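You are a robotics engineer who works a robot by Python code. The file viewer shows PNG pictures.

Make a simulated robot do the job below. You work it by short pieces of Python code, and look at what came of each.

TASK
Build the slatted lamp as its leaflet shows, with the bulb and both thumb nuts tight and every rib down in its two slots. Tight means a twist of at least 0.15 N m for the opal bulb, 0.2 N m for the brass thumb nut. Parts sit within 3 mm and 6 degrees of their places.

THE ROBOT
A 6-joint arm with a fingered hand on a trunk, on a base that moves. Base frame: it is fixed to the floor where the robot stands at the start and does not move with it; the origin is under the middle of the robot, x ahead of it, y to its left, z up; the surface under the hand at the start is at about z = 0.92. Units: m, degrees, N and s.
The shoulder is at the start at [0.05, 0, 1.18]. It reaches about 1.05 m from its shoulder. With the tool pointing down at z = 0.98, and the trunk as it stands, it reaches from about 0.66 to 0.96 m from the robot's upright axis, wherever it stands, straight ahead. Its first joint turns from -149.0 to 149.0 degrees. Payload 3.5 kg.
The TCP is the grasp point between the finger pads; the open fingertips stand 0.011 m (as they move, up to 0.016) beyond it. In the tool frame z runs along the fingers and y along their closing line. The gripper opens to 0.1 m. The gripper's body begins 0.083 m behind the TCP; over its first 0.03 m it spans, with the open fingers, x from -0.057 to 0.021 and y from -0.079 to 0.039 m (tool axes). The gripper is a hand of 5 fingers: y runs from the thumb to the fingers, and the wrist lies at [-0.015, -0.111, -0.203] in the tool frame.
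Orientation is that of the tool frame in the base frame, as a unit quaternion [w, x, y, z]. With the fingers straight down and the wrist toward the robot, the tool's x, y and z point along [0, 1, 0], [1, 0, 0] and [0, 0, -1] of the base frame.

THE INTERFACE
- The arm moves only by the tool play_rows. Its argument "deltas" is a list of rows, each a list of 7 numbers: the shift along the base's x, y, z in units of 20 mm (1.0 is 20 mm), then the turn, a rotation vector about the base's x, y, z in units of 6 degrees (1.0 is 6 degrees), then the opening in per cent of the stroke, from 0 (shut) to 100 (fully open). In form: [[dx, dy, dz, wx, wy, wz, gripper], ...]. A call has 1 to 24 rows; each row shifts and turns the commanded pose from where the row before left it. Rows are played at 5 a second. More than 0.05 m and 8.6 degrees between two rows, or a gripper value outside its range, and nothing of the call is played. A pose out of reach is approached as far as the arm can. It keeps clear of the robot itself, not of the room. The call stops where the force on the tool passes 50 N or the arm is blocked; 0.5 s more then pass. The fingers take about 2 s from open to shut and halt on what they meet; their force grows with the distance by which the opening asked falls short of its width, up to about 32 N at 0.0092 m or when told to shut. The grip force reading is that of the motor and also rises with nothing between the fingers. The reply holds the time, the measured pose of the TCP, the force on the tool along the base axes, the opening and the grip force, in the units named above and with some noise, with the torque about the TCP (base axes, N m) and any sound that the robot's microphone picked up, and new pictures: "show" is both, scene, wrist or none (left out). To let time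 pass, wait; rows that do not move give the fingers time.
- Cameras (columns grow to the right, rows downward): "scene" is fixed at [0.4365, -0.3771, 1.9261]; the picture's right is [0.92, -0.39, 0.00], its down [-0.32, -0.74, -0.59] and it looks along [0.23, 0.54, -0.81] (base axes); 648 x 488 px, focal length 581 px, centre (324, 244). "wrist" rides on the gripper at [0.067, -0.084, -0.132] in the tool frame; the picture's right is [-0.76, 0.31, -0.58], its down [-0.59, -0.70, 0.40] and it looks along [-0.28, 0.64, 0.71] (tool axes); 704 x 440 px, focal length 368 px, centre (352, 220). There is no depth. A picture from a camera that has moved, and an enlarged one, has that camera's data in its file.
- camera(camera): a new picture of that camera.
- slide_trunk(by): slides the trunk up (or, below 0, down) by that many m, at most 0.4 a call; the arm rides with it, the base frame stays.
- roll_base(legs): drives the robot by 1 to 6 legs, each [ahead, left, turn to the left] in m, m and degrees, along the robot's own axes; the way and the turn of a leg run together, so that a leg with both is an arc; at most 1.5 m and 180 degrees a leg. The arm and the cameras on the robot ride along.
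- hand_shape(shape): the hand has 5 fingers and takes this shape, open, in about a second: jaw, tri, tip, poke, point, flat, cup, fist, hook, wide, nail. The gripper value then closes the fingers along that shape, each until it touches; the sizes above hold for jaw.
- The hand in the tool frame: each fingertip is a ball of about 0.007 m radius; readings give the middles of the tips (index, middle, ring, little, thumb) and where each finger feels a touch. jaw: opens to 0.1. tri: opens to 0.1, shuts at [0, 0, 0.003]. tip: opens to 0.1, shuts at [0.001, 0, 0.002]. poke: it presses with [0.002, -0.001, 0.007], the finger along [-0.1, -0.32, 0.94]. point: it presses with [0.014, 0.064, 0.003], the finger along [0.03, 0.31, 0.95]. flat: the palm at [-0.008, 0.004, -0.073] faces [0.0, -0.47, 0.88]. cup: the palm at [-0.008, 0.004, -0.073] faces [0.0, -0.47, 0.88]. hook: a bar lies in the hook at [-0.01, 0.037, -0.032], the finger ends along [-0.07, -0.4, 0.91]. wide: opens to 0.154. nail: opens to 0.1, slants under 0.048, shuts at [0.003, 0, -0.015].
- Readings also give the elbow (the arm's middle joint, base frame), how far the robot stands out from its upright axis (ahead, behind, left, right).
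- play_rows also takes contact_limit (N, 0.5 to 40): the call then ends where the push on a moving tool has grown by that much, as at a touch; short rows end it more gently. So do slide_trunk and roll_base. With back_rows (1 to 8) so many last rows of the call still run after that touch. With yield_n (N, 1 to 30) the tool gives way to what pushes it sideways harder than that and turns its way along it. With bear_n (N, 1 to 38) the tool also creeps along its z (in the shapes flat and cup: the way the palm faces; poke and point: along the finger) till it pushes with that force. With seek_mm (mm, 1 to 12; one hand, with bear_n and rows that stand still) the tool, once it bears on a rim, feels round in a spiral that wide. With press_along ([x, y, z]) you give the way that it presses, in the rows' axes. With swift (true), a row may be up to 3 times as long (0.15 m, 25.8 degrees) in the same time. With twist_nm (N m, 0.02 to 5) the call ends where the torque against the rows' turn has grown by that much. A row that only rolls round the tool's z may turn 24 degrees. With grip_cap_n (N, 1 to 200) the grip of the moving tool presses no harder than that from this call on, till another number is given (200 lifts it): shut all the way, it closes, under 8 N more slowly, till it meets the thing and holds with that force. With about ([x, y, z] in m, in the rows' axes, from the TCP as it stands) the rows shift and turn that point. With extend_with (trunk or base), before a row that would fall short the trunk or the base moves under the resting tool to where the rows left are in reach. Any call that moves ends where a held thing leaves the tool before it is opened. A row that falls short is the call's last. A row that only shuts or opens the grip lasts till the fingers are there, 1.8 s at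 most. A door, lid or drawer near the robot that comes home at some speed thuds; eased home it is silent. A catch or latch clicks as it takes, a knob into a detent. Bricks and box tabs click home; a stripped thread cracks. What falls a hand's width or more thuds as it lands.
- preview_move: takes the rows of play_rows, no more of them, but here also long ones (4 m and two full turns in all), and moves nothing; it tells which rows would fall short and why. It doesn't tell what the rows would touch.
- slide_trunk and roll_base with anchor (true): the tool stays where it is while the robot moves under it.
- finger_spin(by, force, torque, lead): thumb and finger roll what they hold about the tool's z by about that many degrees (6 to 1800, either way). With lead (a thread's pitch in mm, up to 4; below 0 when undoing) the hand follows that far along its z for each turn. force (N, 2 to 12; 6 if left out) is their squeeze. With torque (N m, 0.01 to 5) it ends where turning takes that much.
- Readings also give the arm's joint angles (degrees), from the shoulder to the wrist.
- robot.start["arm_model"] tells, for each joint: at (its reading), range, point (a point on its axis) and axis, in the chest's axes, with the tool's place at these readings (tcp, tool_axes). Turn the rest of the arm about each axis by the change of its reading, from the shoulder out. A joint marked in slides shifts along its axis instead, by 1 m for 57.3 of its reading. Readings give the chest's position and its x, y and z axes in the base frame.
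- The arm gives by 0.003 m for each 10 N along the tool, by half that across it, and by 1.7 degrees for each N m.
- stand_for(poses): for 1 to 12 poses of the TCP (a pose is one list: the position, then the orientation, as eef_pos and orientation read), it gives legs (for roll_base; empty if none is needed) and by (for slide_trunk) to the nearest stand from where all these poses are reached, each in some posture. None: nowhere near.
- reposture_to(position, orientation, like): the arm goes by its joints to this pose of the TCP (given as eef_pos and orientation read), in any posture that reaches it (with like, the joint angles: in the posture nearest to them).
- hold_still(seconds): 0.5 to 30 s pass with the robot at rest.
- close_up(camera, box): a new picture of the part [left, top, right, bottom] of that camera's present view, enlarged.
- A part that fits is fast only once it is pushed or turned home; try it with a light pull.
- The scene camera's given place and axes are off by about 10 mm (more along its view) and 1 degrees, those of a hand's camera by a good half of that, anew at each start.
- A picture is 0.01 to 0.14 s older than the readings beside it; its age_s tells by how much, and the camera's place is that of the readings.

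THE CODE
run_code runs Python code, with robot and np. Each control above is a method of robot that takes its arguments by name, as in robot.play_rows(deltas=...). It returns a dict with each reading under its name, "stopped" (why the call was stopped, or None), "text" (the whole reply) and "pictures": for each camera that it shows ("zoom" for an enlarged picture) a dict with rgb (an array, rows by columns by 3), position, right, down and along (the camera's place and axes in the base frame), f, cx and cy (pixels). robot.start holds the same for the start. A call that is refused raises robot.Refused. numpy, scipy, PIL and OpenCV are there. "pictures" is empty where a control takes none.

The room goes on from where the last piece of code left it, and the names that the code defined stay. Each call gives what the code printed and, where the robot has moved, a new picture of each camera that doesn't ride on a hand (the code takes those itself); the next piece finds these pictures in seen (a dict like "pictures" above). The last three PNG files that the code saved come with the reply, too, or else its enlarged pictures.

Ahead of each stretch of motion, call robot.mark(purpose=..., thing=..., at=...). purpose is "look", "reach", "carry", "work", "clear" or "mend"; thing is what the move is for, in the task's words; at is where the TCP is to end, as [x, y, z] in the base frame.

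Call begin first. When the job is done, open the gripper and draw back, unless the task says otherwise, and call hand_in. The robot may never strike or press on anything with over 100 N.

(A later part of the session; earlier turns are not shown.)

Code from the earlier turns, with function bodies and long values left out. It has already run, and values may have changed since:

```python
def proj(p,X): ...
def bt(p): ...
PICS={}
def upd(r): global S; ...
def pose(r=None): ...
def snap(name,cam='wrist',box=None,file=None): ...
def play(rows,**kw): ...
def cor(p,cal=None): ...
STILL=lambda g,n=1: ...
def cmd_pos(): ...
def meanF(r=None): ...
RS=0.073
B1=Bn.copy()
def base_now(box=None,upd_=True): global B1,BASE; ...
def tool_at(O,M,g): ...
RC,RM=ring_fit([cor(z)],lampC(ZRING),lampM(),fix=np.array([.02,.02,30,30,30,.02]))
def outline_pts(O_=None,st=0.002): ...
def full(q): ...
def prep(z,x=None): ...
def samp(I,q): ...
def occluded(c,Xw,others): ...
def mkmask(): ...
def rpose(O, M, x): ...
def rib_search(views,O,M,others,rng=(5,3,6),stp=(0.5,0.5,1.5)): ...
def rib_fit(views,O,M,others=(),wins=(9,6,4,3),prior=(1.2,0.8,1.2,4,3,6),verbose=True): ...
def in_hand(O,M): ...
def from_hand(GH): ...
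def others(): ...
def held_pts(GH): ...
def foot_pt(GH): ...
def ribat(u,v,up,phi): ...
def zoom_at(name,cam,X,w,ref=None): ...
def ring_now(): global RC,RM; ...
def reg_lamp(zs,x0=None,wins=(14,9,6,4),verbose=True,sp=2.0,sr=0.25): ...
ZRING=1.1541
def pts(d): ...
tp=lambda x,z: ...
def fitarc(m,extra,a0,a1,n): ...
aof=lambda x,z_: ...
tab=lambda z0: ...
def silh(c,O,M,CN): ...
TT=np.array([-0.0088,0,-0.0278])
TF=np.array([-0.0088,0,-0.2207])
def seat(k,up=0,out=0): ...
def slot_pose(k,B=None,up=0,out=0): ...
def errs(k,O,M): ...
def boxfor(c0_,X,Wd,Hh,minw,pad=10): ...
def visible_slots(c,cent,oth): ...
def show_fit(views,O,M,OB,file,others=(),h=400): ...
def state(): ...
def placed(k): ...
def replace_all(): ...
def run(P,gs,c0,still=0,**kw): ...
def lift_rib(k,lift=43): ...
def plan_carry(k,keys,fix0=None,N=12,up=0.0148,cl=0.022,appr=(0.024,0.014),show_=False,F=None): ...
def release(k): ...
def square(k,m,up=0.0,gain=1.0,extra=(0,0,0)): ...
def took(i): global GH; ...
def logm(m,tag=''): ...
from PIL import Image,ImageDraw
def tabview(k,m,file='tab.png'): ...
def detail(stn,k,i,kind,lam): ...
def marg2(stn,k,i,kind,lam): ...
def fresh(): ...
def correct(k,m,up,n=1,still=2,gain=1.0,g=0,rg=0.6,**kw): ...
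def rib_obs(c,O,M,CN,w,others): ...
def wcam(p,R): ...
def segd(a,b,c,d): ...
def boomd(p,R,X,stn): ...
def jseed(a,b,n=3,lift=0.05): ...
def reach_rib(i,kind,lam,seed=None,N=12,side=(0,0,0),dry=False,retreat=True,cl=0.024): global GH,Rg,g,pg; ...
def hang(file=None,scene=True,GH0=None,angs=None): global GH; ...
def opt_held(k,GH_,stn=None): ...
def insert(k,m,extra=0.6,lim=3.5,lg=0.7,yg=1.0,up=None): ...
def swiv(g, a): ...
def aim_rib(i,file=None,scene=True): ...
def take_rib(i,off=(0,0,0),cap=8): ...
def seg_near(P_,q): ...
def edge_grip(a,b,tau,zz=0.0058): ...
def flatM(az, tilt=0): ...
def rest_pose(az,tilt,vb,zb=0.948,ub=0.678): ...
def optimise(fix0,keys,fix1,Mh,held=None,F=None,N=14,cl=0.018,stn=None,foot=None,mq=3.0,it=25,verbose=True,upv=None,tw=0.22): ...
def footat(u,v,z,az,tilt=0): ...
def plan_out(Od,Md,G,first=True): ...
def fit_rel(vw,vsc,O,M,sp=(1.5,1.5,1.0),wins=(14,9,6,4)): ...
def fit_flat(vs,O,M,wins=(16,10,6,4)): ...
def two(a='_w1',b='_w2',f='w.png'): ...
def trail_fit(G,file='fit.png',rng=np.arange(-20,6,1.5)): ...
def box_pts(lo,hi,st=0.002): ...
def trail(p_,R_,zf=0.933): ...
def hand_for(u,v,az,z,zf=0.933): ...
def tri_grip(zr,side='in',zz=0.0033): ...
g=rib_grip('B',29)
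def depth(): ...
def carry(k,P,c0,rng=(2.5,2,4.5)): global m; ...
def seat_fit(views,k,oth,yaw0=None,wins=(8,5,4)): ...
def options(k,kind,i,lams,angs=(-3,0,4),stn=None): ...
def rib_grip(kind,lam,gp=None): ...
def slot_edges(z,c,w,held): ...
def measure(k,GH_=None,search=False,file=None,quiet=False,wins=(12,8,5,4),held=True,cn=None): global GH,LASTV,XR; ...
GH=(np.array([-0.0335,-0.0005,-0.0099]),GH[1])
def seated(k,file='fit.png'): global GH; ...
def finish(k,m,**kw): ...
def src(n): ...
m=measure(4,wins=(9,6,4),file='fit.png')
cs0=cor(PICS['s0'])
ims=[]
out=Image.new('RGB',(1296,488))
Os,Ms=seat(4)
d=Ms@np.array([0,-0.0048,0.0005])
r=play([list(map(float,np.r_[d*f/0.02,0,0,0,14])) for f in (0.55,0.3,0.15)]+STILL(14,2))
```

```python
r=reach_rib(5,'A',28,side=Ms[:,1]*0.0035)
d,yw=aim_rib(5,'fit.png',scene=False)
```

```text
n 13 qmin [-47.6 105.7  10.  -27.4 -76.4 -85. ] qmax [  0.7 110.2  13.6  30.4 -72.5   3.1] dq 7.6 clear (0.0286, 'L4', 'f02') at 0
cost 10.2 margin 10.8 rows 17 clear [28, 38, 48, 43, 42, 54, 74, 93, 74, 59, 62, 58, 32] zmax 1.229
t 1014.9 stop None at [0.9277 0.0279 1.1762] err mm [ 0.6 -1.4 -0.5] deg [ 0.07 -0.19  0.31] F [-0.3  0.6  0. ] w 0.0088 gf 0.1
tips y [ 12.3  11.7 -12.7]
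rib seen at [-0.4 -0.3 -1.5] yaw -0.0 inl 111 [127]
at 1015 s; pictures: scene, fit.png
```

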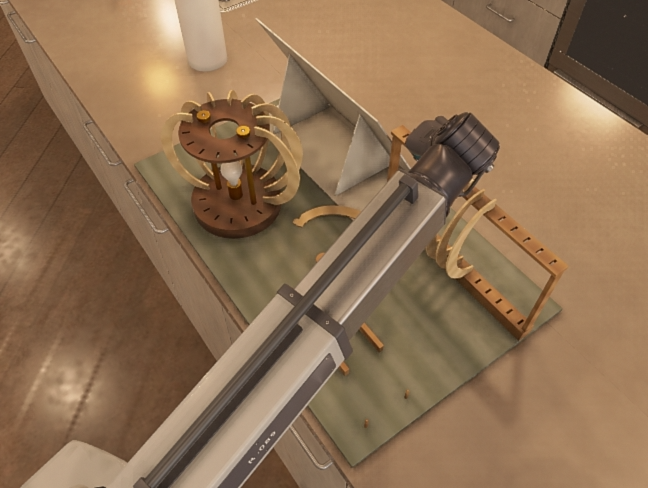

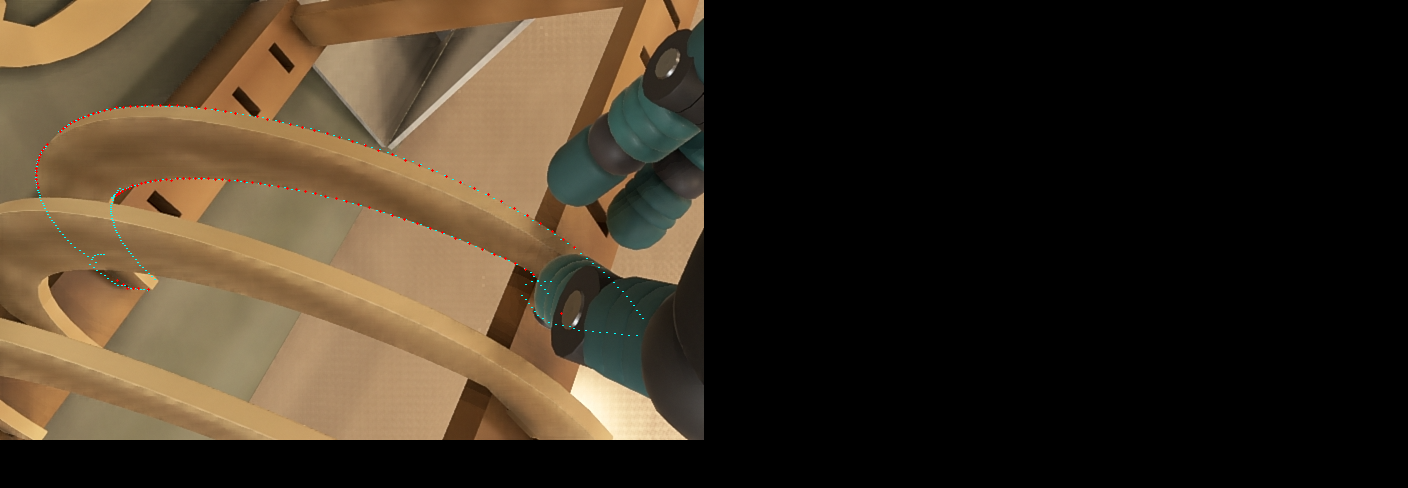

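```python
take_rib(5,off=(-2.4,0.2,-1.6))
lift_rib(5)
hang('fit.png',GH0=(g[0]+np.array([-0.002,0,-0.0003]),g[1]),scene=False);depth();opt_held(5,GH)
```

```text
near [ 8.6  7.4 -6.9] 7.8 1017.1
t 1017.9 None at [0.9329 0.0291 1.1612] F [-0.3 -1.4 -0.2] T [ 0.01  0.02 -0.01] w 0.0043 gf 8.3 ['touch: [[0.0094, 0.0027, 0.0017], [-0.0095, 0.002, 0.0015], -, -, [-0.0009, -0.0024, 0.003]]']
[ 8.1  7.4 -6.9]
t 1020.0 None at [0.9318 0.029  1.2047] F [-0.2 -0.1 -0.4] T [-0.05 -0.01  0.02] w 0.0084 gf 8.3 ['touch: [[0.009, 0.0024, 0.0021], [-0.0083, 0.0035, 0.0014], -, -, [0.0004, -0.001, 0.0023]]']
rib fit n [130] med 0.32 x [-0.25  1.47  0.08 -1.04 -0.04  0.93]
tips angle 0.7 best 2.4 hangs [-2.3  1.2 -1.3] [56.7 -2.5  1.   0. ] grip at [-33.1  -1.1 -10. ]
tips in rib [[-40.4, 7.0, -14.8], [-25.6, 6.8, -7.4], [-32.7, -7.9, -12.9]] depth below the edge [3.  3.5 5.5]
5 marg [np.float64(36.0), np.float64(33.9)] [-50. 102.   0.   9. -26. -61.  -5.] wrist foot [132. 314.] VIS scene [0.146 0.189] (0.0017, 'ring', 'f12')
at 1020 s; pictures: scene, fit.png
```

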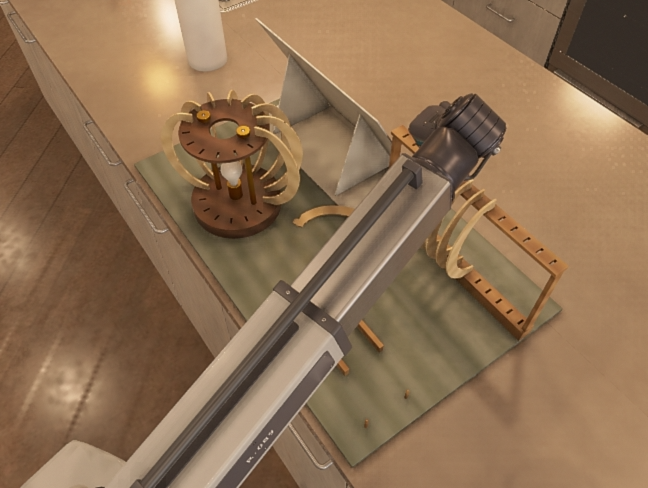

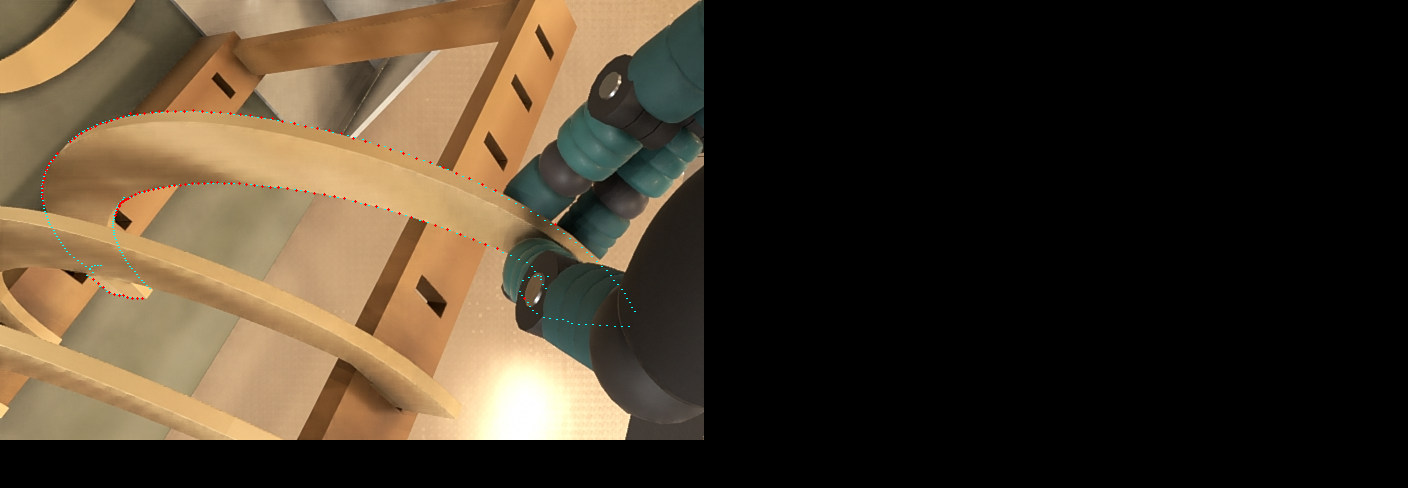

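```python
hang('fit.png',GH0=GH,scene=True,angs=(-1.5,-0.7,0,0.7));depth()
P,c0,ok=plan_carry(5,[(0.80,0.07,0.045,176),(0.65,0.19,0.04,170),(0.58,0.31,0.035,162)],show_=True,N=14,up=0.0158,appr=(0.026,0.018),cl=0.028);print(ok)
```

```text
rib fit n [130, 0] med 0.25 x [-0.08 -0.03  0.04  0.01 -0.04  0.03]
tips angle 0.7 best 0 hangs [-2.3  1.2 -1.2] [69.7  0.   0.   0. ] grip at [-33.   -1.1 -10. ]
tips in rib [[-40.3, 7.0, -14.8], [-25.5, 6.8, -7.4], [-32.7, -7.9, -12.9]] depth below the edge [3.1 3.5 5.5]
n 22 qmin [-52.3 103.4   2.7 -26.8 -73.2 -86. ] qmax [  1.3 111.5  11.3  31.2 -62.7  -4.9] dq 5.3 clear (0.0049, 'ring', 'held') at 21
cost 9.3 margins [16, 15, 14, 14, 16, 17, 16, 14, 12, 11, 11, 11, 12, 14, 17, 21, 26, 30, 32, 34, 35, 35]
clear [18, 17, 22, 41, 67, 66, 52, 44, 48, 61, 71, 54, 40, 32, 30, 33, 40, 49, 32, 13, 6, 4]
every row is in reach

[0.9578 0.0304 1.2155] phi 179 foot [0.9443 0.0217 0.9939]
[0.9042 0.0328 1.2235] phi 179 foot [0.891  0.0258 1.0018]
[0.8511 0.0637 1.227 ] phi 175 foot [0.8403 0.0629 1.0051]
[0.8022 0.1011 1.229 ] phi 172 foot [0.7931 0.1031 1.007 ]
[0.7562 0.1423 1.231 ] phi 170 foot [0.748  0.1459 1.009 ]
[0.7127 0.1863 1.2337] phi 168 foot [0.7051 0.191  1.0117]
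[0.6718 0.2328 1.2373] phi 166 foot [0.665  0.2383 1.0152]
[0.6356 0.2826 1.2404] phi 164 foot [0.6295 0.2886 1.0183]
[0.6085 0.3373 1.2392] phi 161 foot [0.6033 0.3429 1.0171]
[0.5997 0.3886 1.2151] phi 156 foot [0.5941 0.3932 0.993 ]
[0.6191 0.3887 1.1892] phi 155 foot [0.6114 0.3926 0.9672]
True
at 1020 s; pictures: scene, fit.png
```

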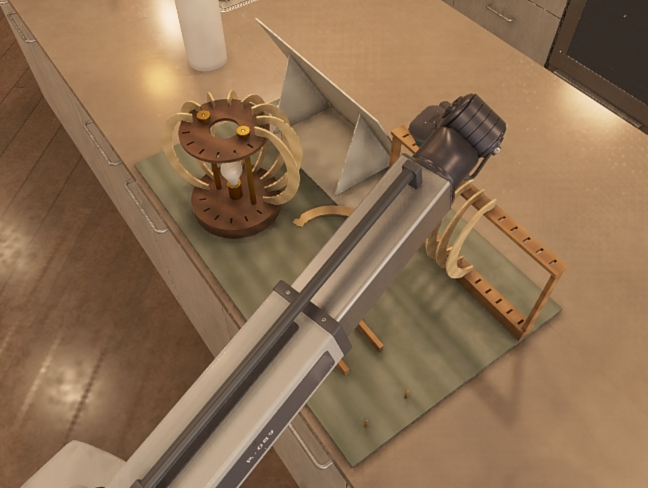

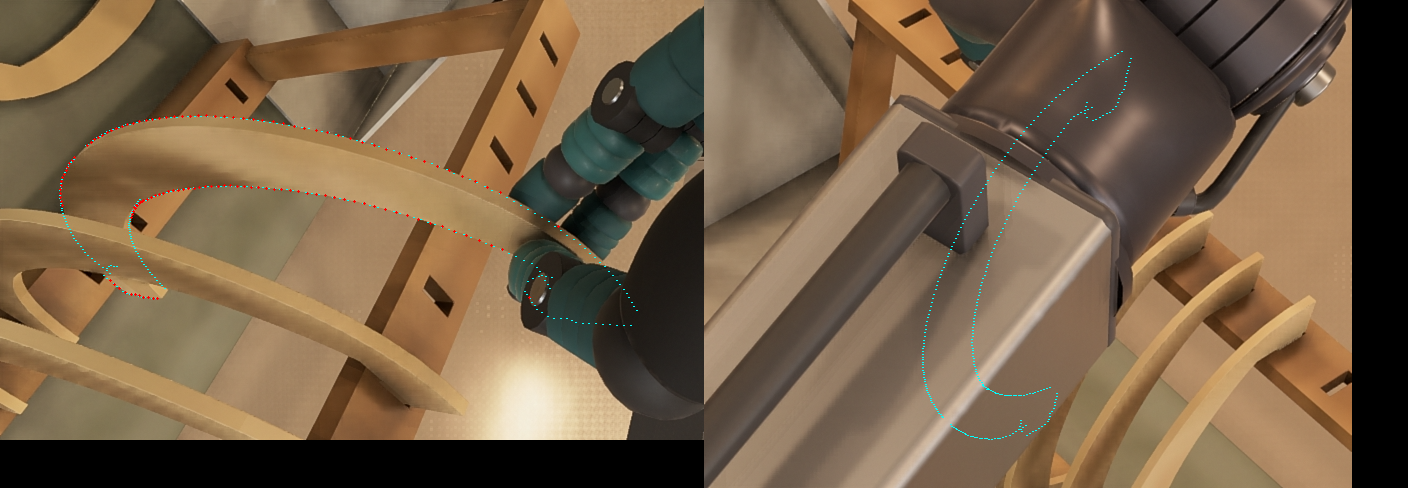

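```python
cw=cor(snap('_w'));p,R=pose();uv=proj(cw,p+R@np.array([0,0,0.003]));print(uv)
z=snap('_t',box=[int(uv[0]-88),int(uv[1]-55),int(uv[0]+88),int(uv[1]+55)]);c=cor(z);im=Image.fromarray(np.asarray(z['rgb']));dr=ImageDraw.Draw(im)
for t in np.array(S['fingertips'])[[0,1,4]]:
    X=p+R@t;q=proj(c,X);rr=c['f']*0.007/((X-c['position'])@c['along']);dr.ellipse([q[0]-rr,q[1]-rr,q[0]+rr,q[1]+rr],outline=(255,255,0));dr.ellipse([q[0]-2,q[1]-2,q[0]+2,q[1]+2],fill=(255,255,0))
O,M=from_hand(GH);e=outline_pts(st=0.001)
for y in (-0.002,0.002):
    for q in proj(c,O+np.c_[e[:,0],y+0*e[:,0],e[:,1]]@M.T): dr.point(tuple(q),fill=(0,255,255))
im.resize((1408,880)).save('z.png')
```

```text
[359.5845 298.8645]
at 1020 s; pictures: z.png
```

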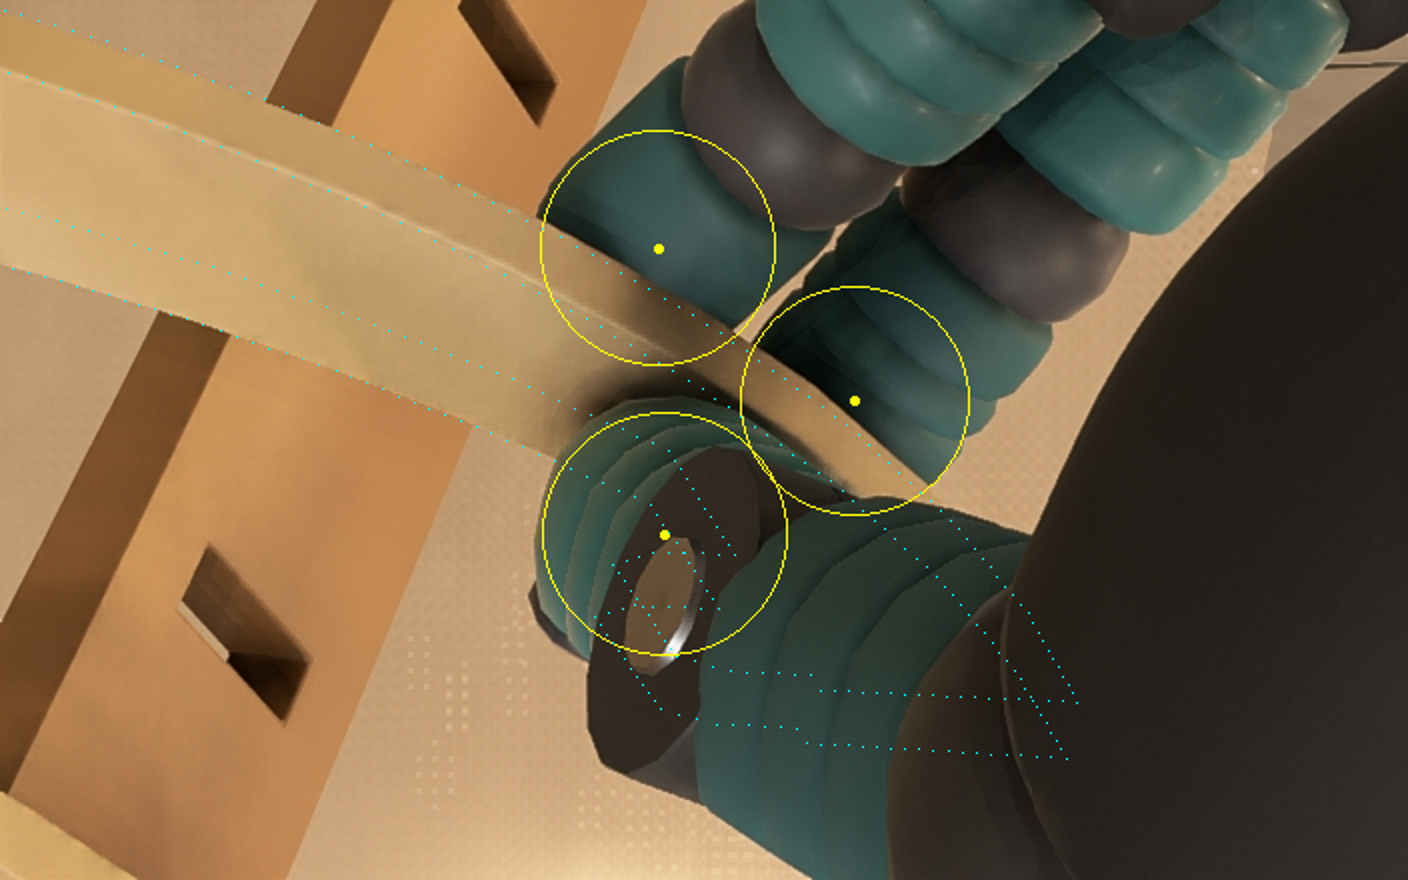

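```python
carry(5,P,c0);tabview(5,m)
```

```text
t 1024.9 stop None at [0.5919 0.3987 1.1761] err mm [-0.4 -0.7 -1.6] deg [ 0.03 -0.02  0.12] F [-0.2 -0.4  0.3] w 0.0019 gf 8.0
[-50.1, 103.3, 0.0, 9.1, -25.5, -62.5, -6.3] [ 7.7  7.6 -6.9]
slots [(0, 30), (9, 0)] shift [ 1.   1.  -0.1] rot [-0.14  0.09 -0.07] | rib n [153, 84, 114, 130] med 0.55 grip [-34.   -1.  -11.8]
top (in,side,up) [ 1.   0.3 15.2] foot [ 0.5  4.7 15.2] yaw -0.3
tips in rib [[-40.0, 6.7, -18.0], [-25.0, 6.8, -9.8], [-33.7, -7.8, -14.6]] depth below the edge [5.8 5.9 6.5]
at 1025 s; pictures: scene, fit.png, tab.png
```

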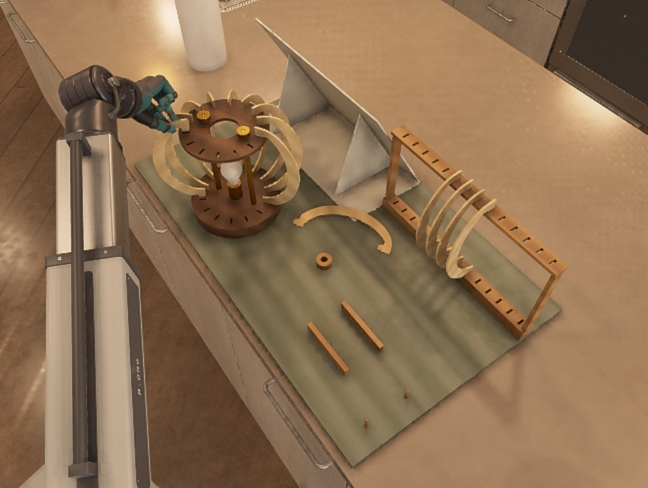

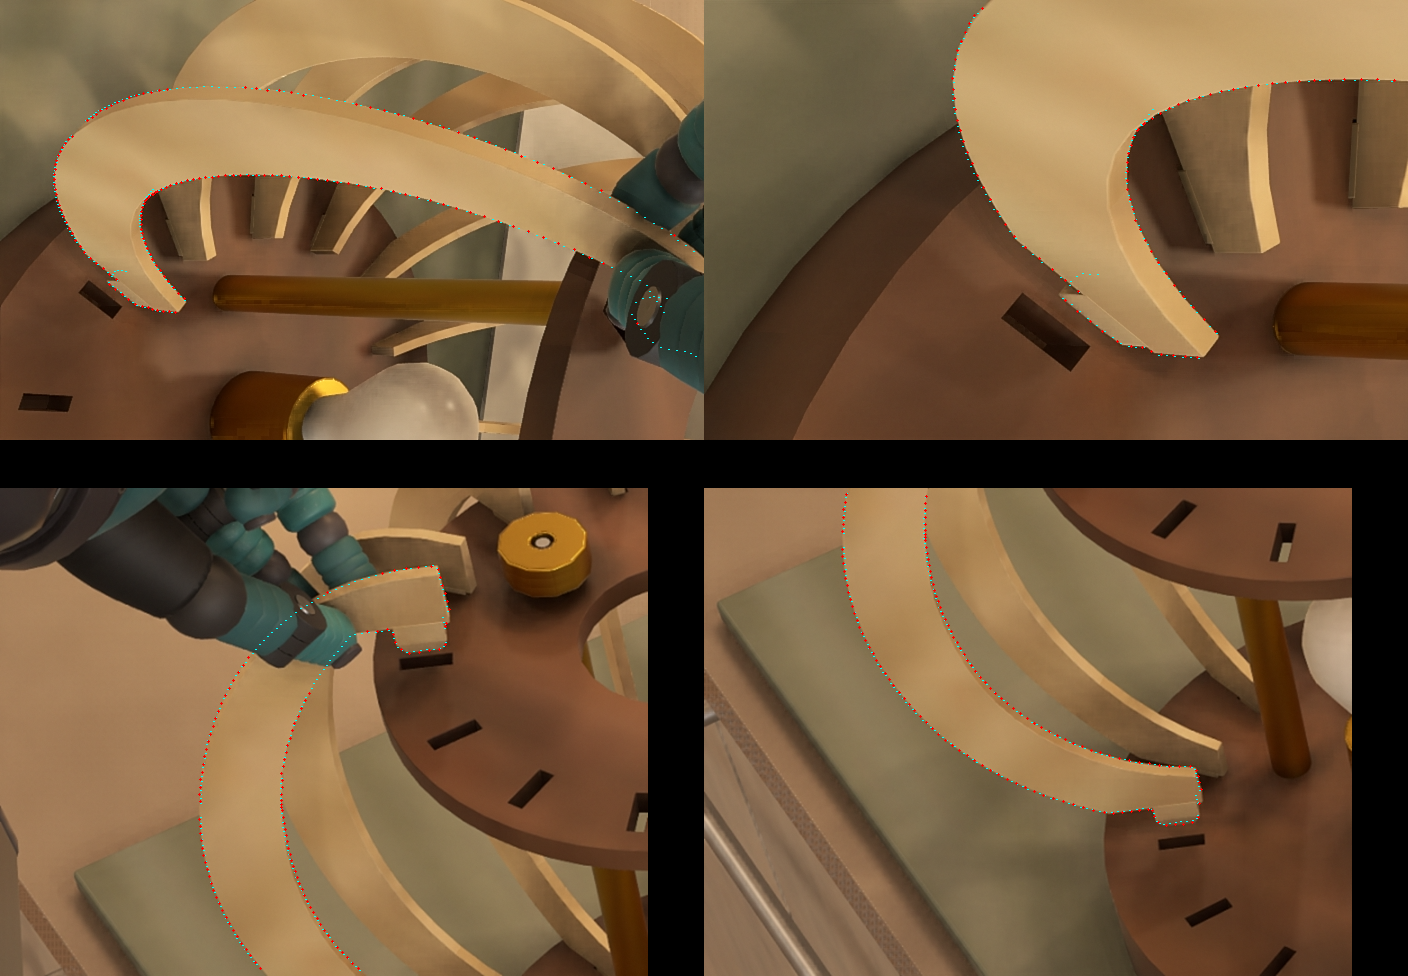

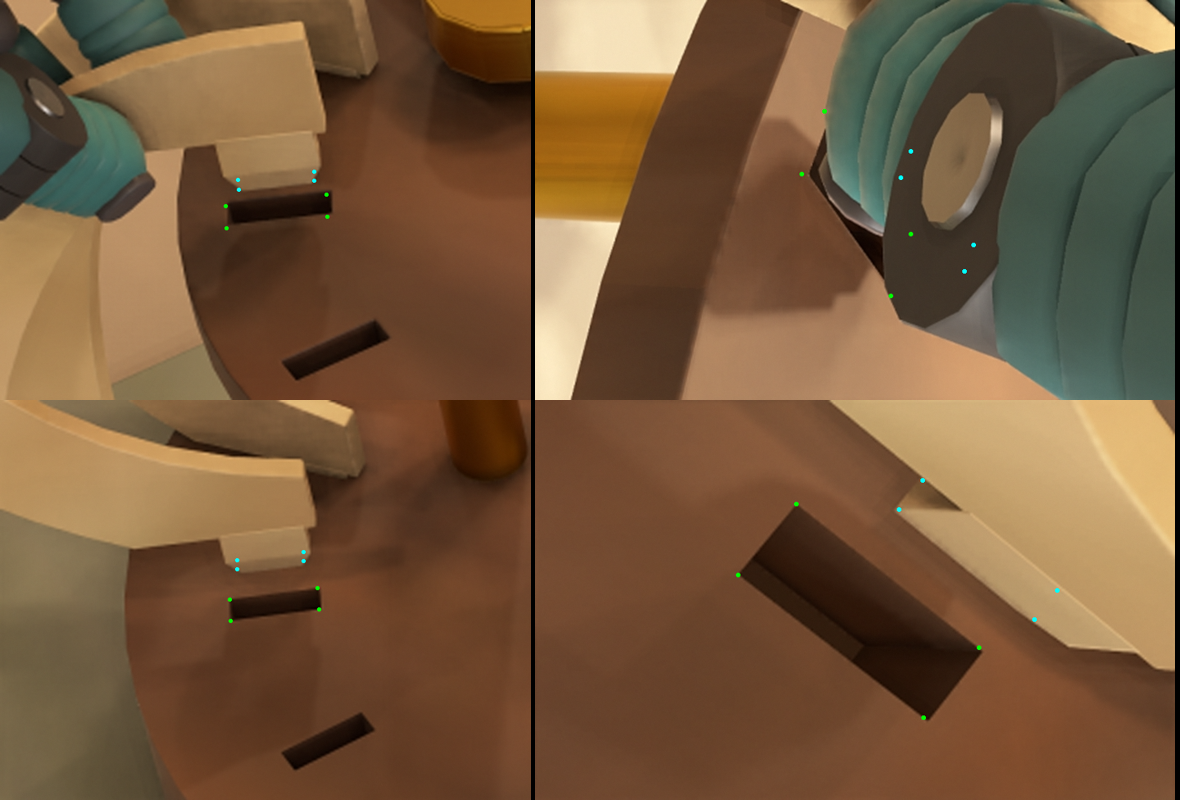

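```python
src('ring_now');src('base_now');print(RC,bt(RC),RS,ZRING)
```

```text
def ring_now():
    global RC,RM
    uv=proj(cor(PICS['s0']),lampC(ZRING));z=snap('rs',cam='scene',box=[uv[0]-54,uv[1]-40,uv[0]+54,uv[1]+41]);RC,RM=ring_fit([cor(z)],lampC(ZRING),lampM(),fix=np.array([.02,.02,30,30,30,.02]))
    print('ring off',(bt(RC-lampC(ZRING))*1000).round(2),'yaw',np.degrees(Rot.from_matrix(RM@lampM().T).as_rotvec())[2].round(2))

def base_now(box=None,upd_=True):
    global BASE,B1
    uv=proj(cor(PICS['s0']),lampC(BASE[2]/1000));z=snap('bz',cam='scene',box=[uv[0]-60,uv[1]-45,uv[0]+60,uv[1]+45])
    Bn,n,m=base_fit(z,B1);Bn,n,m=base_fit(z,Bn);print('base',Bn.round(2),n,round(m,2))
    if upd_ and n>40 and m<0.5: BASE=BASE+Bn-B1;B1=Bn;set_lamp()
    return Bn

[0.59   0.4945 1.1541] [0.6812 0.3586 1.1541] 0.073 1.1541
at 1025 s; pictures: none, as the robot has not moved
```

```python
print(B1.round(2));base_now(upd_=False);RC0,RM0=RC.copy(),RM.copy();ring_now();print((bt(RC-RC0)*1000).round(2))
m=measure(5,wins=(6,4),file='fit.png');tabview(5,m)
```

```text
[681.63 358.6  961.32  73.01  26.16]
base [681.65 358.56 961.32  73.01  26.13] 60 0.25
ring fit n [64] med 0.22
ring off [0.24 0.15 0.  ] yaw -0.26
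[ 0.64  0.35 -0.  ]
slots [(0, 30), (10, 0)] shift [ 1.2  1.6 -0.7] rot [-0.26  0.06 -0.05] | rib n [153, 87, 110, 133] med 0.52 grip [-34.   -0.8 -12.1]
top (in,side,up) [ 0.5 -0.2 14.9] foot [ 0.5  4.7 15. ] yaw -0.3
at 1025 s; pictures: fit.png, tab.png
```

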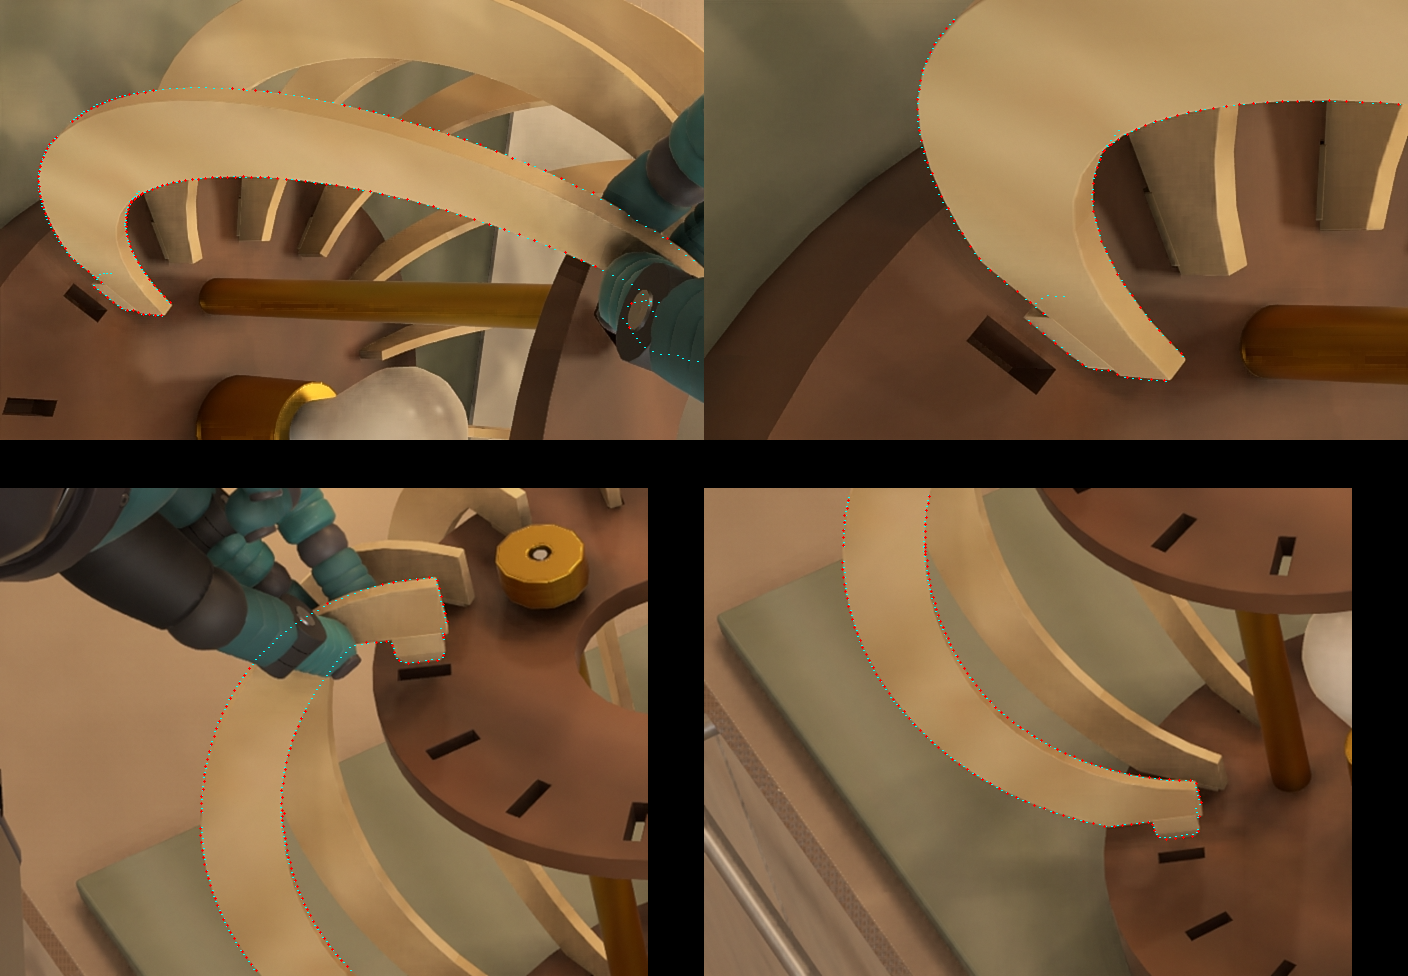

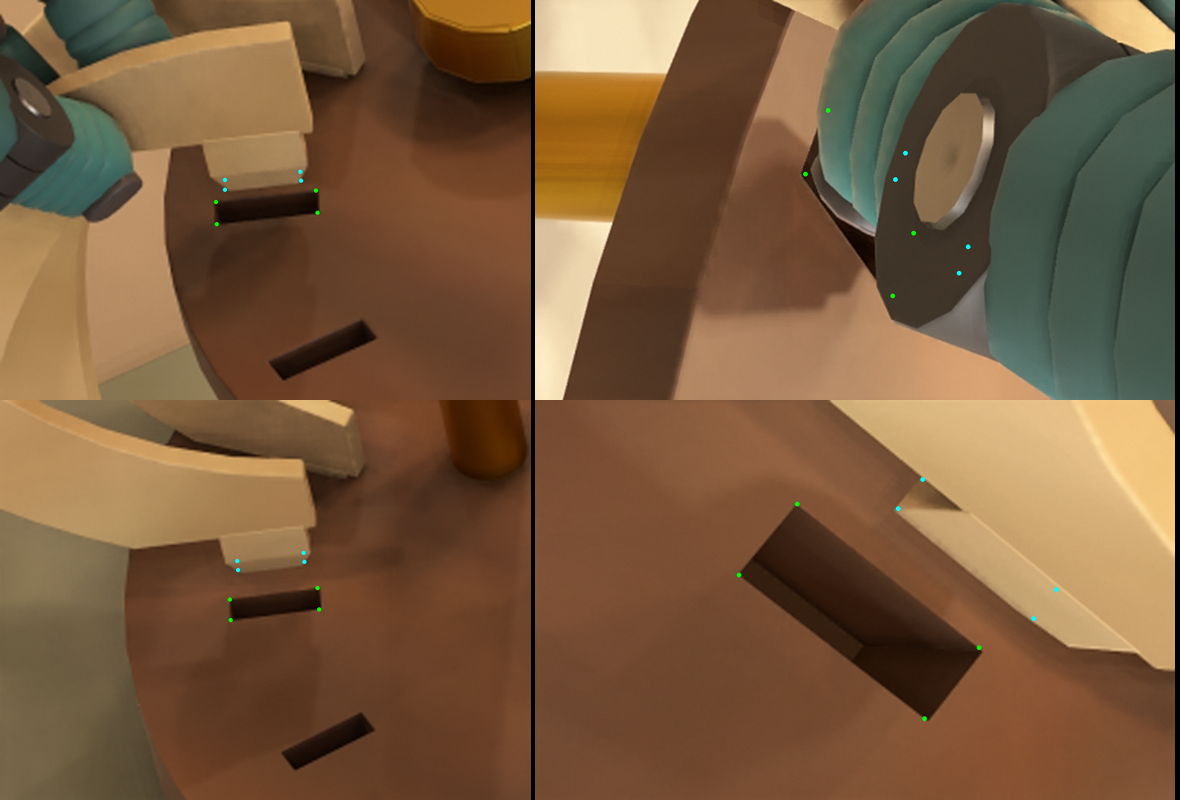

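```python
correct(5,m,0.0113,n=1,gain=0.9)
m=measure(5,wins=(9,6,4),file='fit.png');tabview(5,m);depth()
```

```text
moved [-0.5 -0.  -3.9] [-1.19  0.56  0.24]  gf 7.9 t 1025.6
slots [(0, 20), (9, 0)] shift [ 1.4  2.1 -0.5] rot [-0.23  0.    0.01] | rib n [151, 86, 108, 133] med 0.56 grip [-34.8  -0.5 -12.5]
top (in,side,up) [-0.2  0.2 11.8] foot [-0.7  0.7 11.8] yaw -0.3
tips in rib [[-40.7, 7.2, -18.7], [-25.8, 7.4, -10.4], [-34.4, -7.3, -15.2]] depth below the edge [5.9 6.3 6.8]
at 1026 s; pictures: scene, fit.png, tab.png
```

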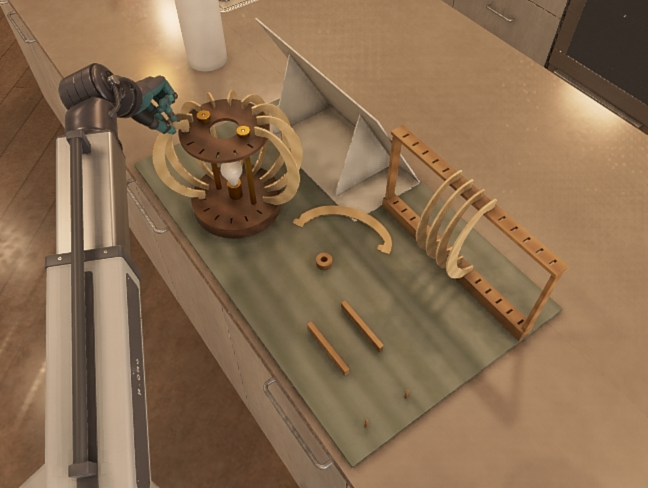

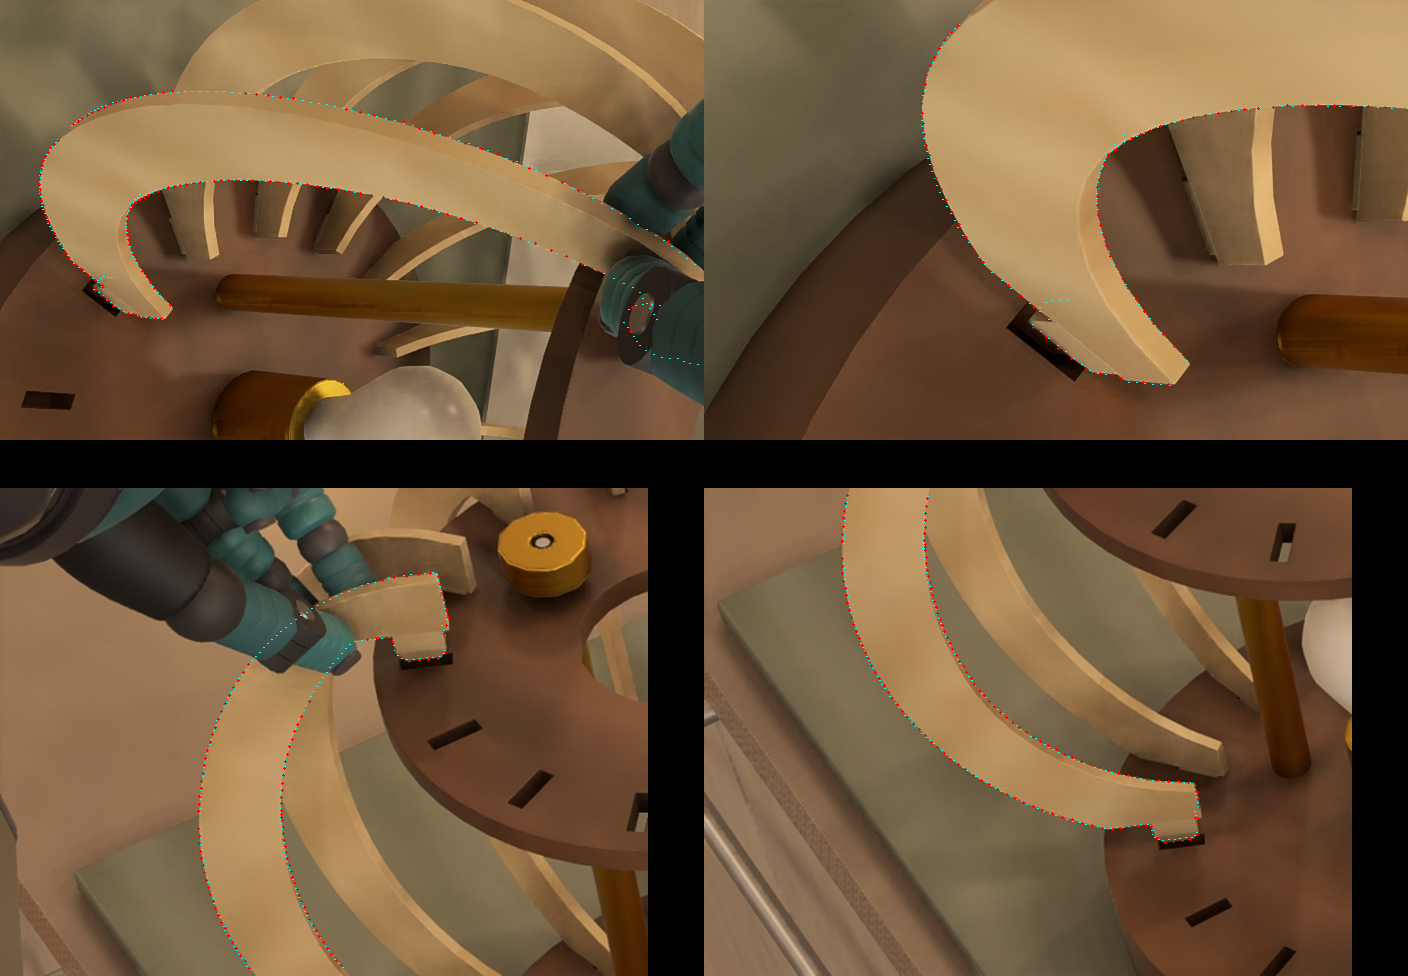

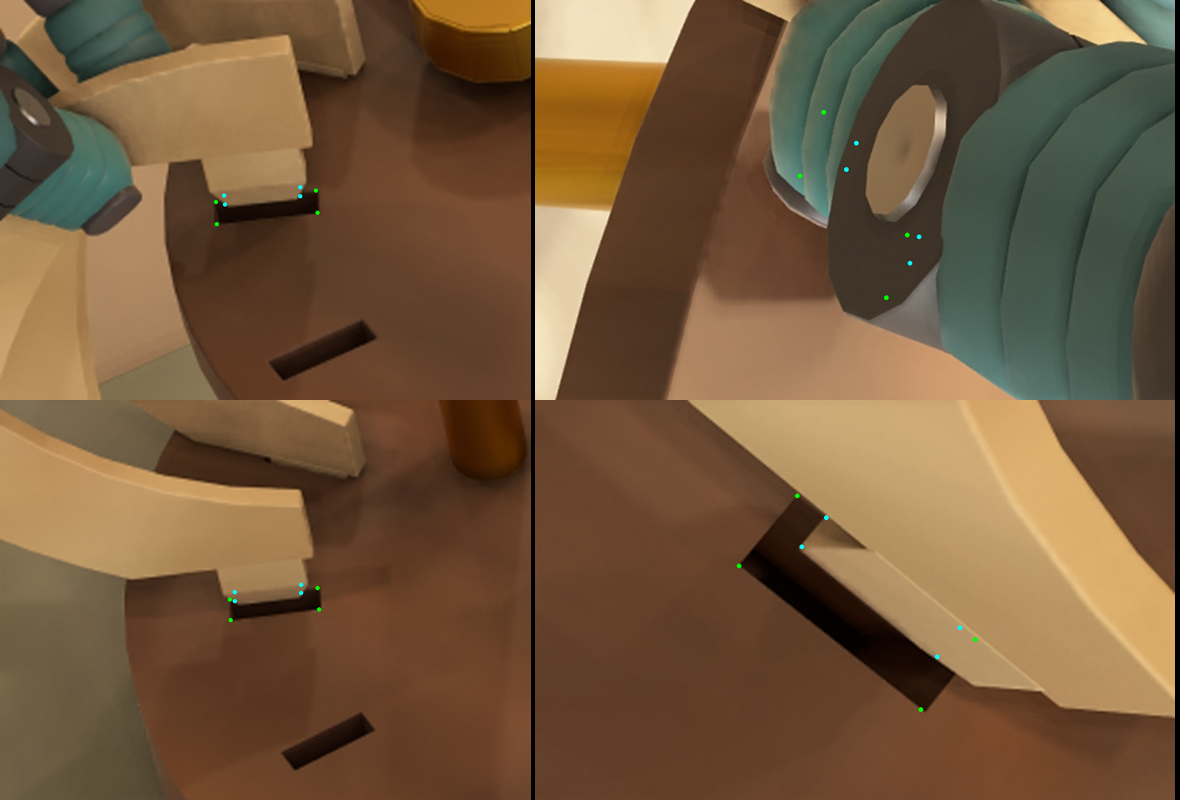

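```python
x=finish(5,m,extra=-0.3,lg=0.9);print(S['contact_force'])
```

```text
insert 13.4 went 4.1 stopped in row 4:  F [-0.8 -0.7 -0.1] gf 8.2 t 1027.0 []
NOT IN
[-0.6, -0.8, -0.1]
at 1027 s; pictures: scene
```

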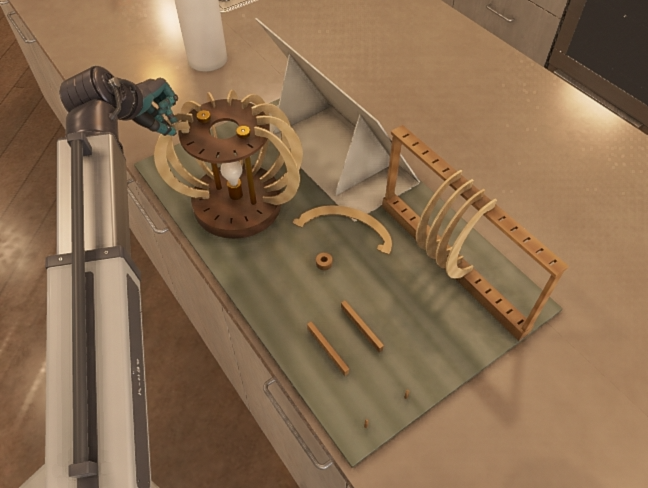

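```python
print(S['stopped'],(pose()[0]-cmd_pos())*1000)
m=measure(5,wins=(9,6,4),file='fit.png');tabview(5,m);depth()
```

```text
stopped in row 4: the force on the tool changed by as much as was asked; the commanded pose now lies on the row's line, as far along as the tool got [-0.1203 -0.6044 -2.045 ]
slots [(0, 24), (10, 0)] shift [ 0.7  1.4 -0.4] rot [-0.22 -0.06 -0.04] | rib n [150, 88, 109, 133] med 0.55 grip [-33.9  -0.9 -14.2]
top (in,side,up) [ 0.2 -1.2 10.7] foot [ 8.   0.  10.9] yaw -0.8
tips in rib [[-40.2, 6.7, -20.1], [-24.9, 7.0, -12.5], [-32.7, -6.8, -15.9]] depth below the edge [7.4 8.5 8.1]
at 1027 s; pictures: scene, fit.png, tab.png
```

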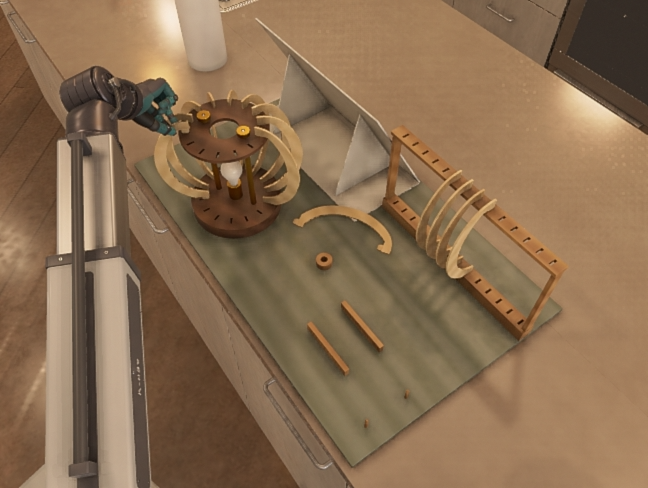

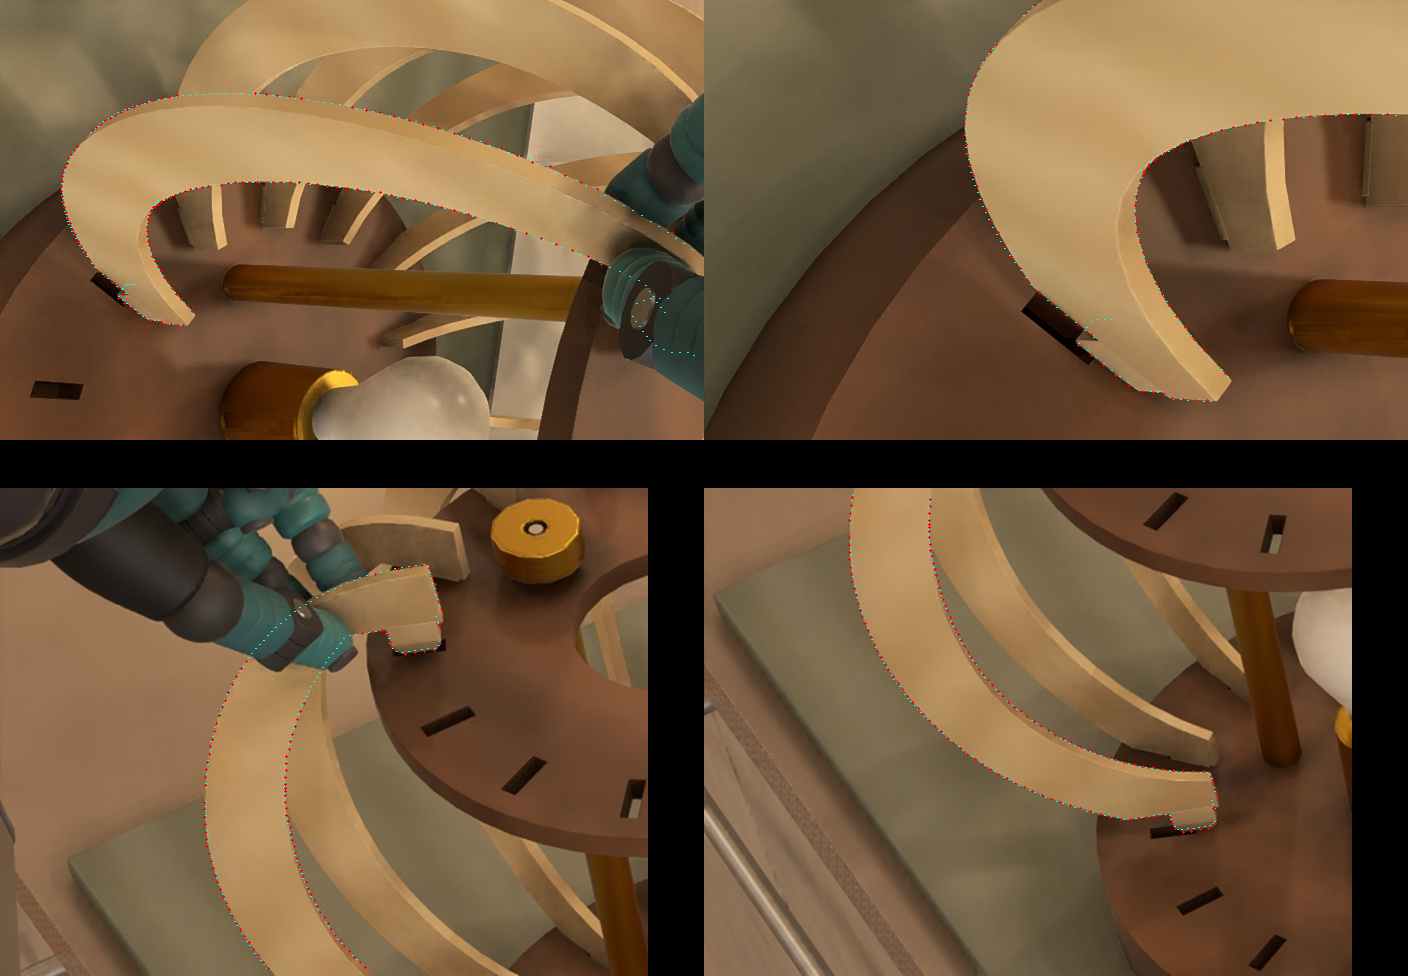

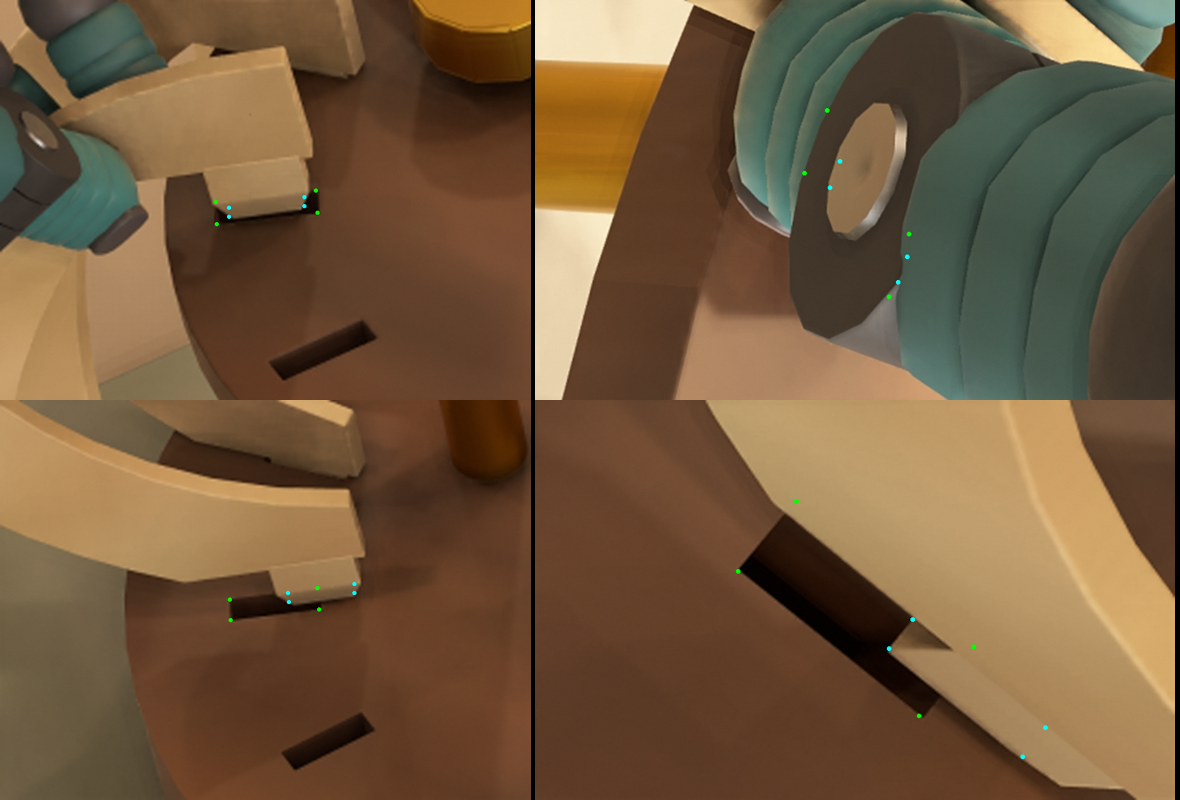

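```python
robot.mark(purpose='mend',thing='rib',at=list(map(float,tool_at(*seat(5,0.011),GH)[0])))
correct(5,m,0.0116,n=2,gain=0.95,rg=0.3)
m=measure(5,wins=(9,6,4),file='fit.png');tabview(5,m);depth();print(Ms.T@(pose()[0]-cmd_pos())*1000)
```

```text
moved [0.6 0.5 1.2] [0.63 2.15 0.71]  gf 8.2 t 1027.9
slots [(0, 20), (9, 0)] shift [0.9 2.9 0.2] rot [-0.32 -0.19  0.05] | rib n [153, 90, 103, 136] med 0.58 grip [-33.3   0.2 -11. ]
top (in,side,up) [-0.6  0.1 10.9] foot [ 1.  -0.6 10.9] yaw -0.0
tips in rib [[-39.6, 7.8, -17.0], [-24.2, 8.1, -9.4], [-32.1, -5.7, -12.8]] depth below the edge [5.2 5.8 5.7]
[ 0.6114 -0.4375 -0.0244]
at 1028 s; pictures: scene, fit.png, tab.png
```

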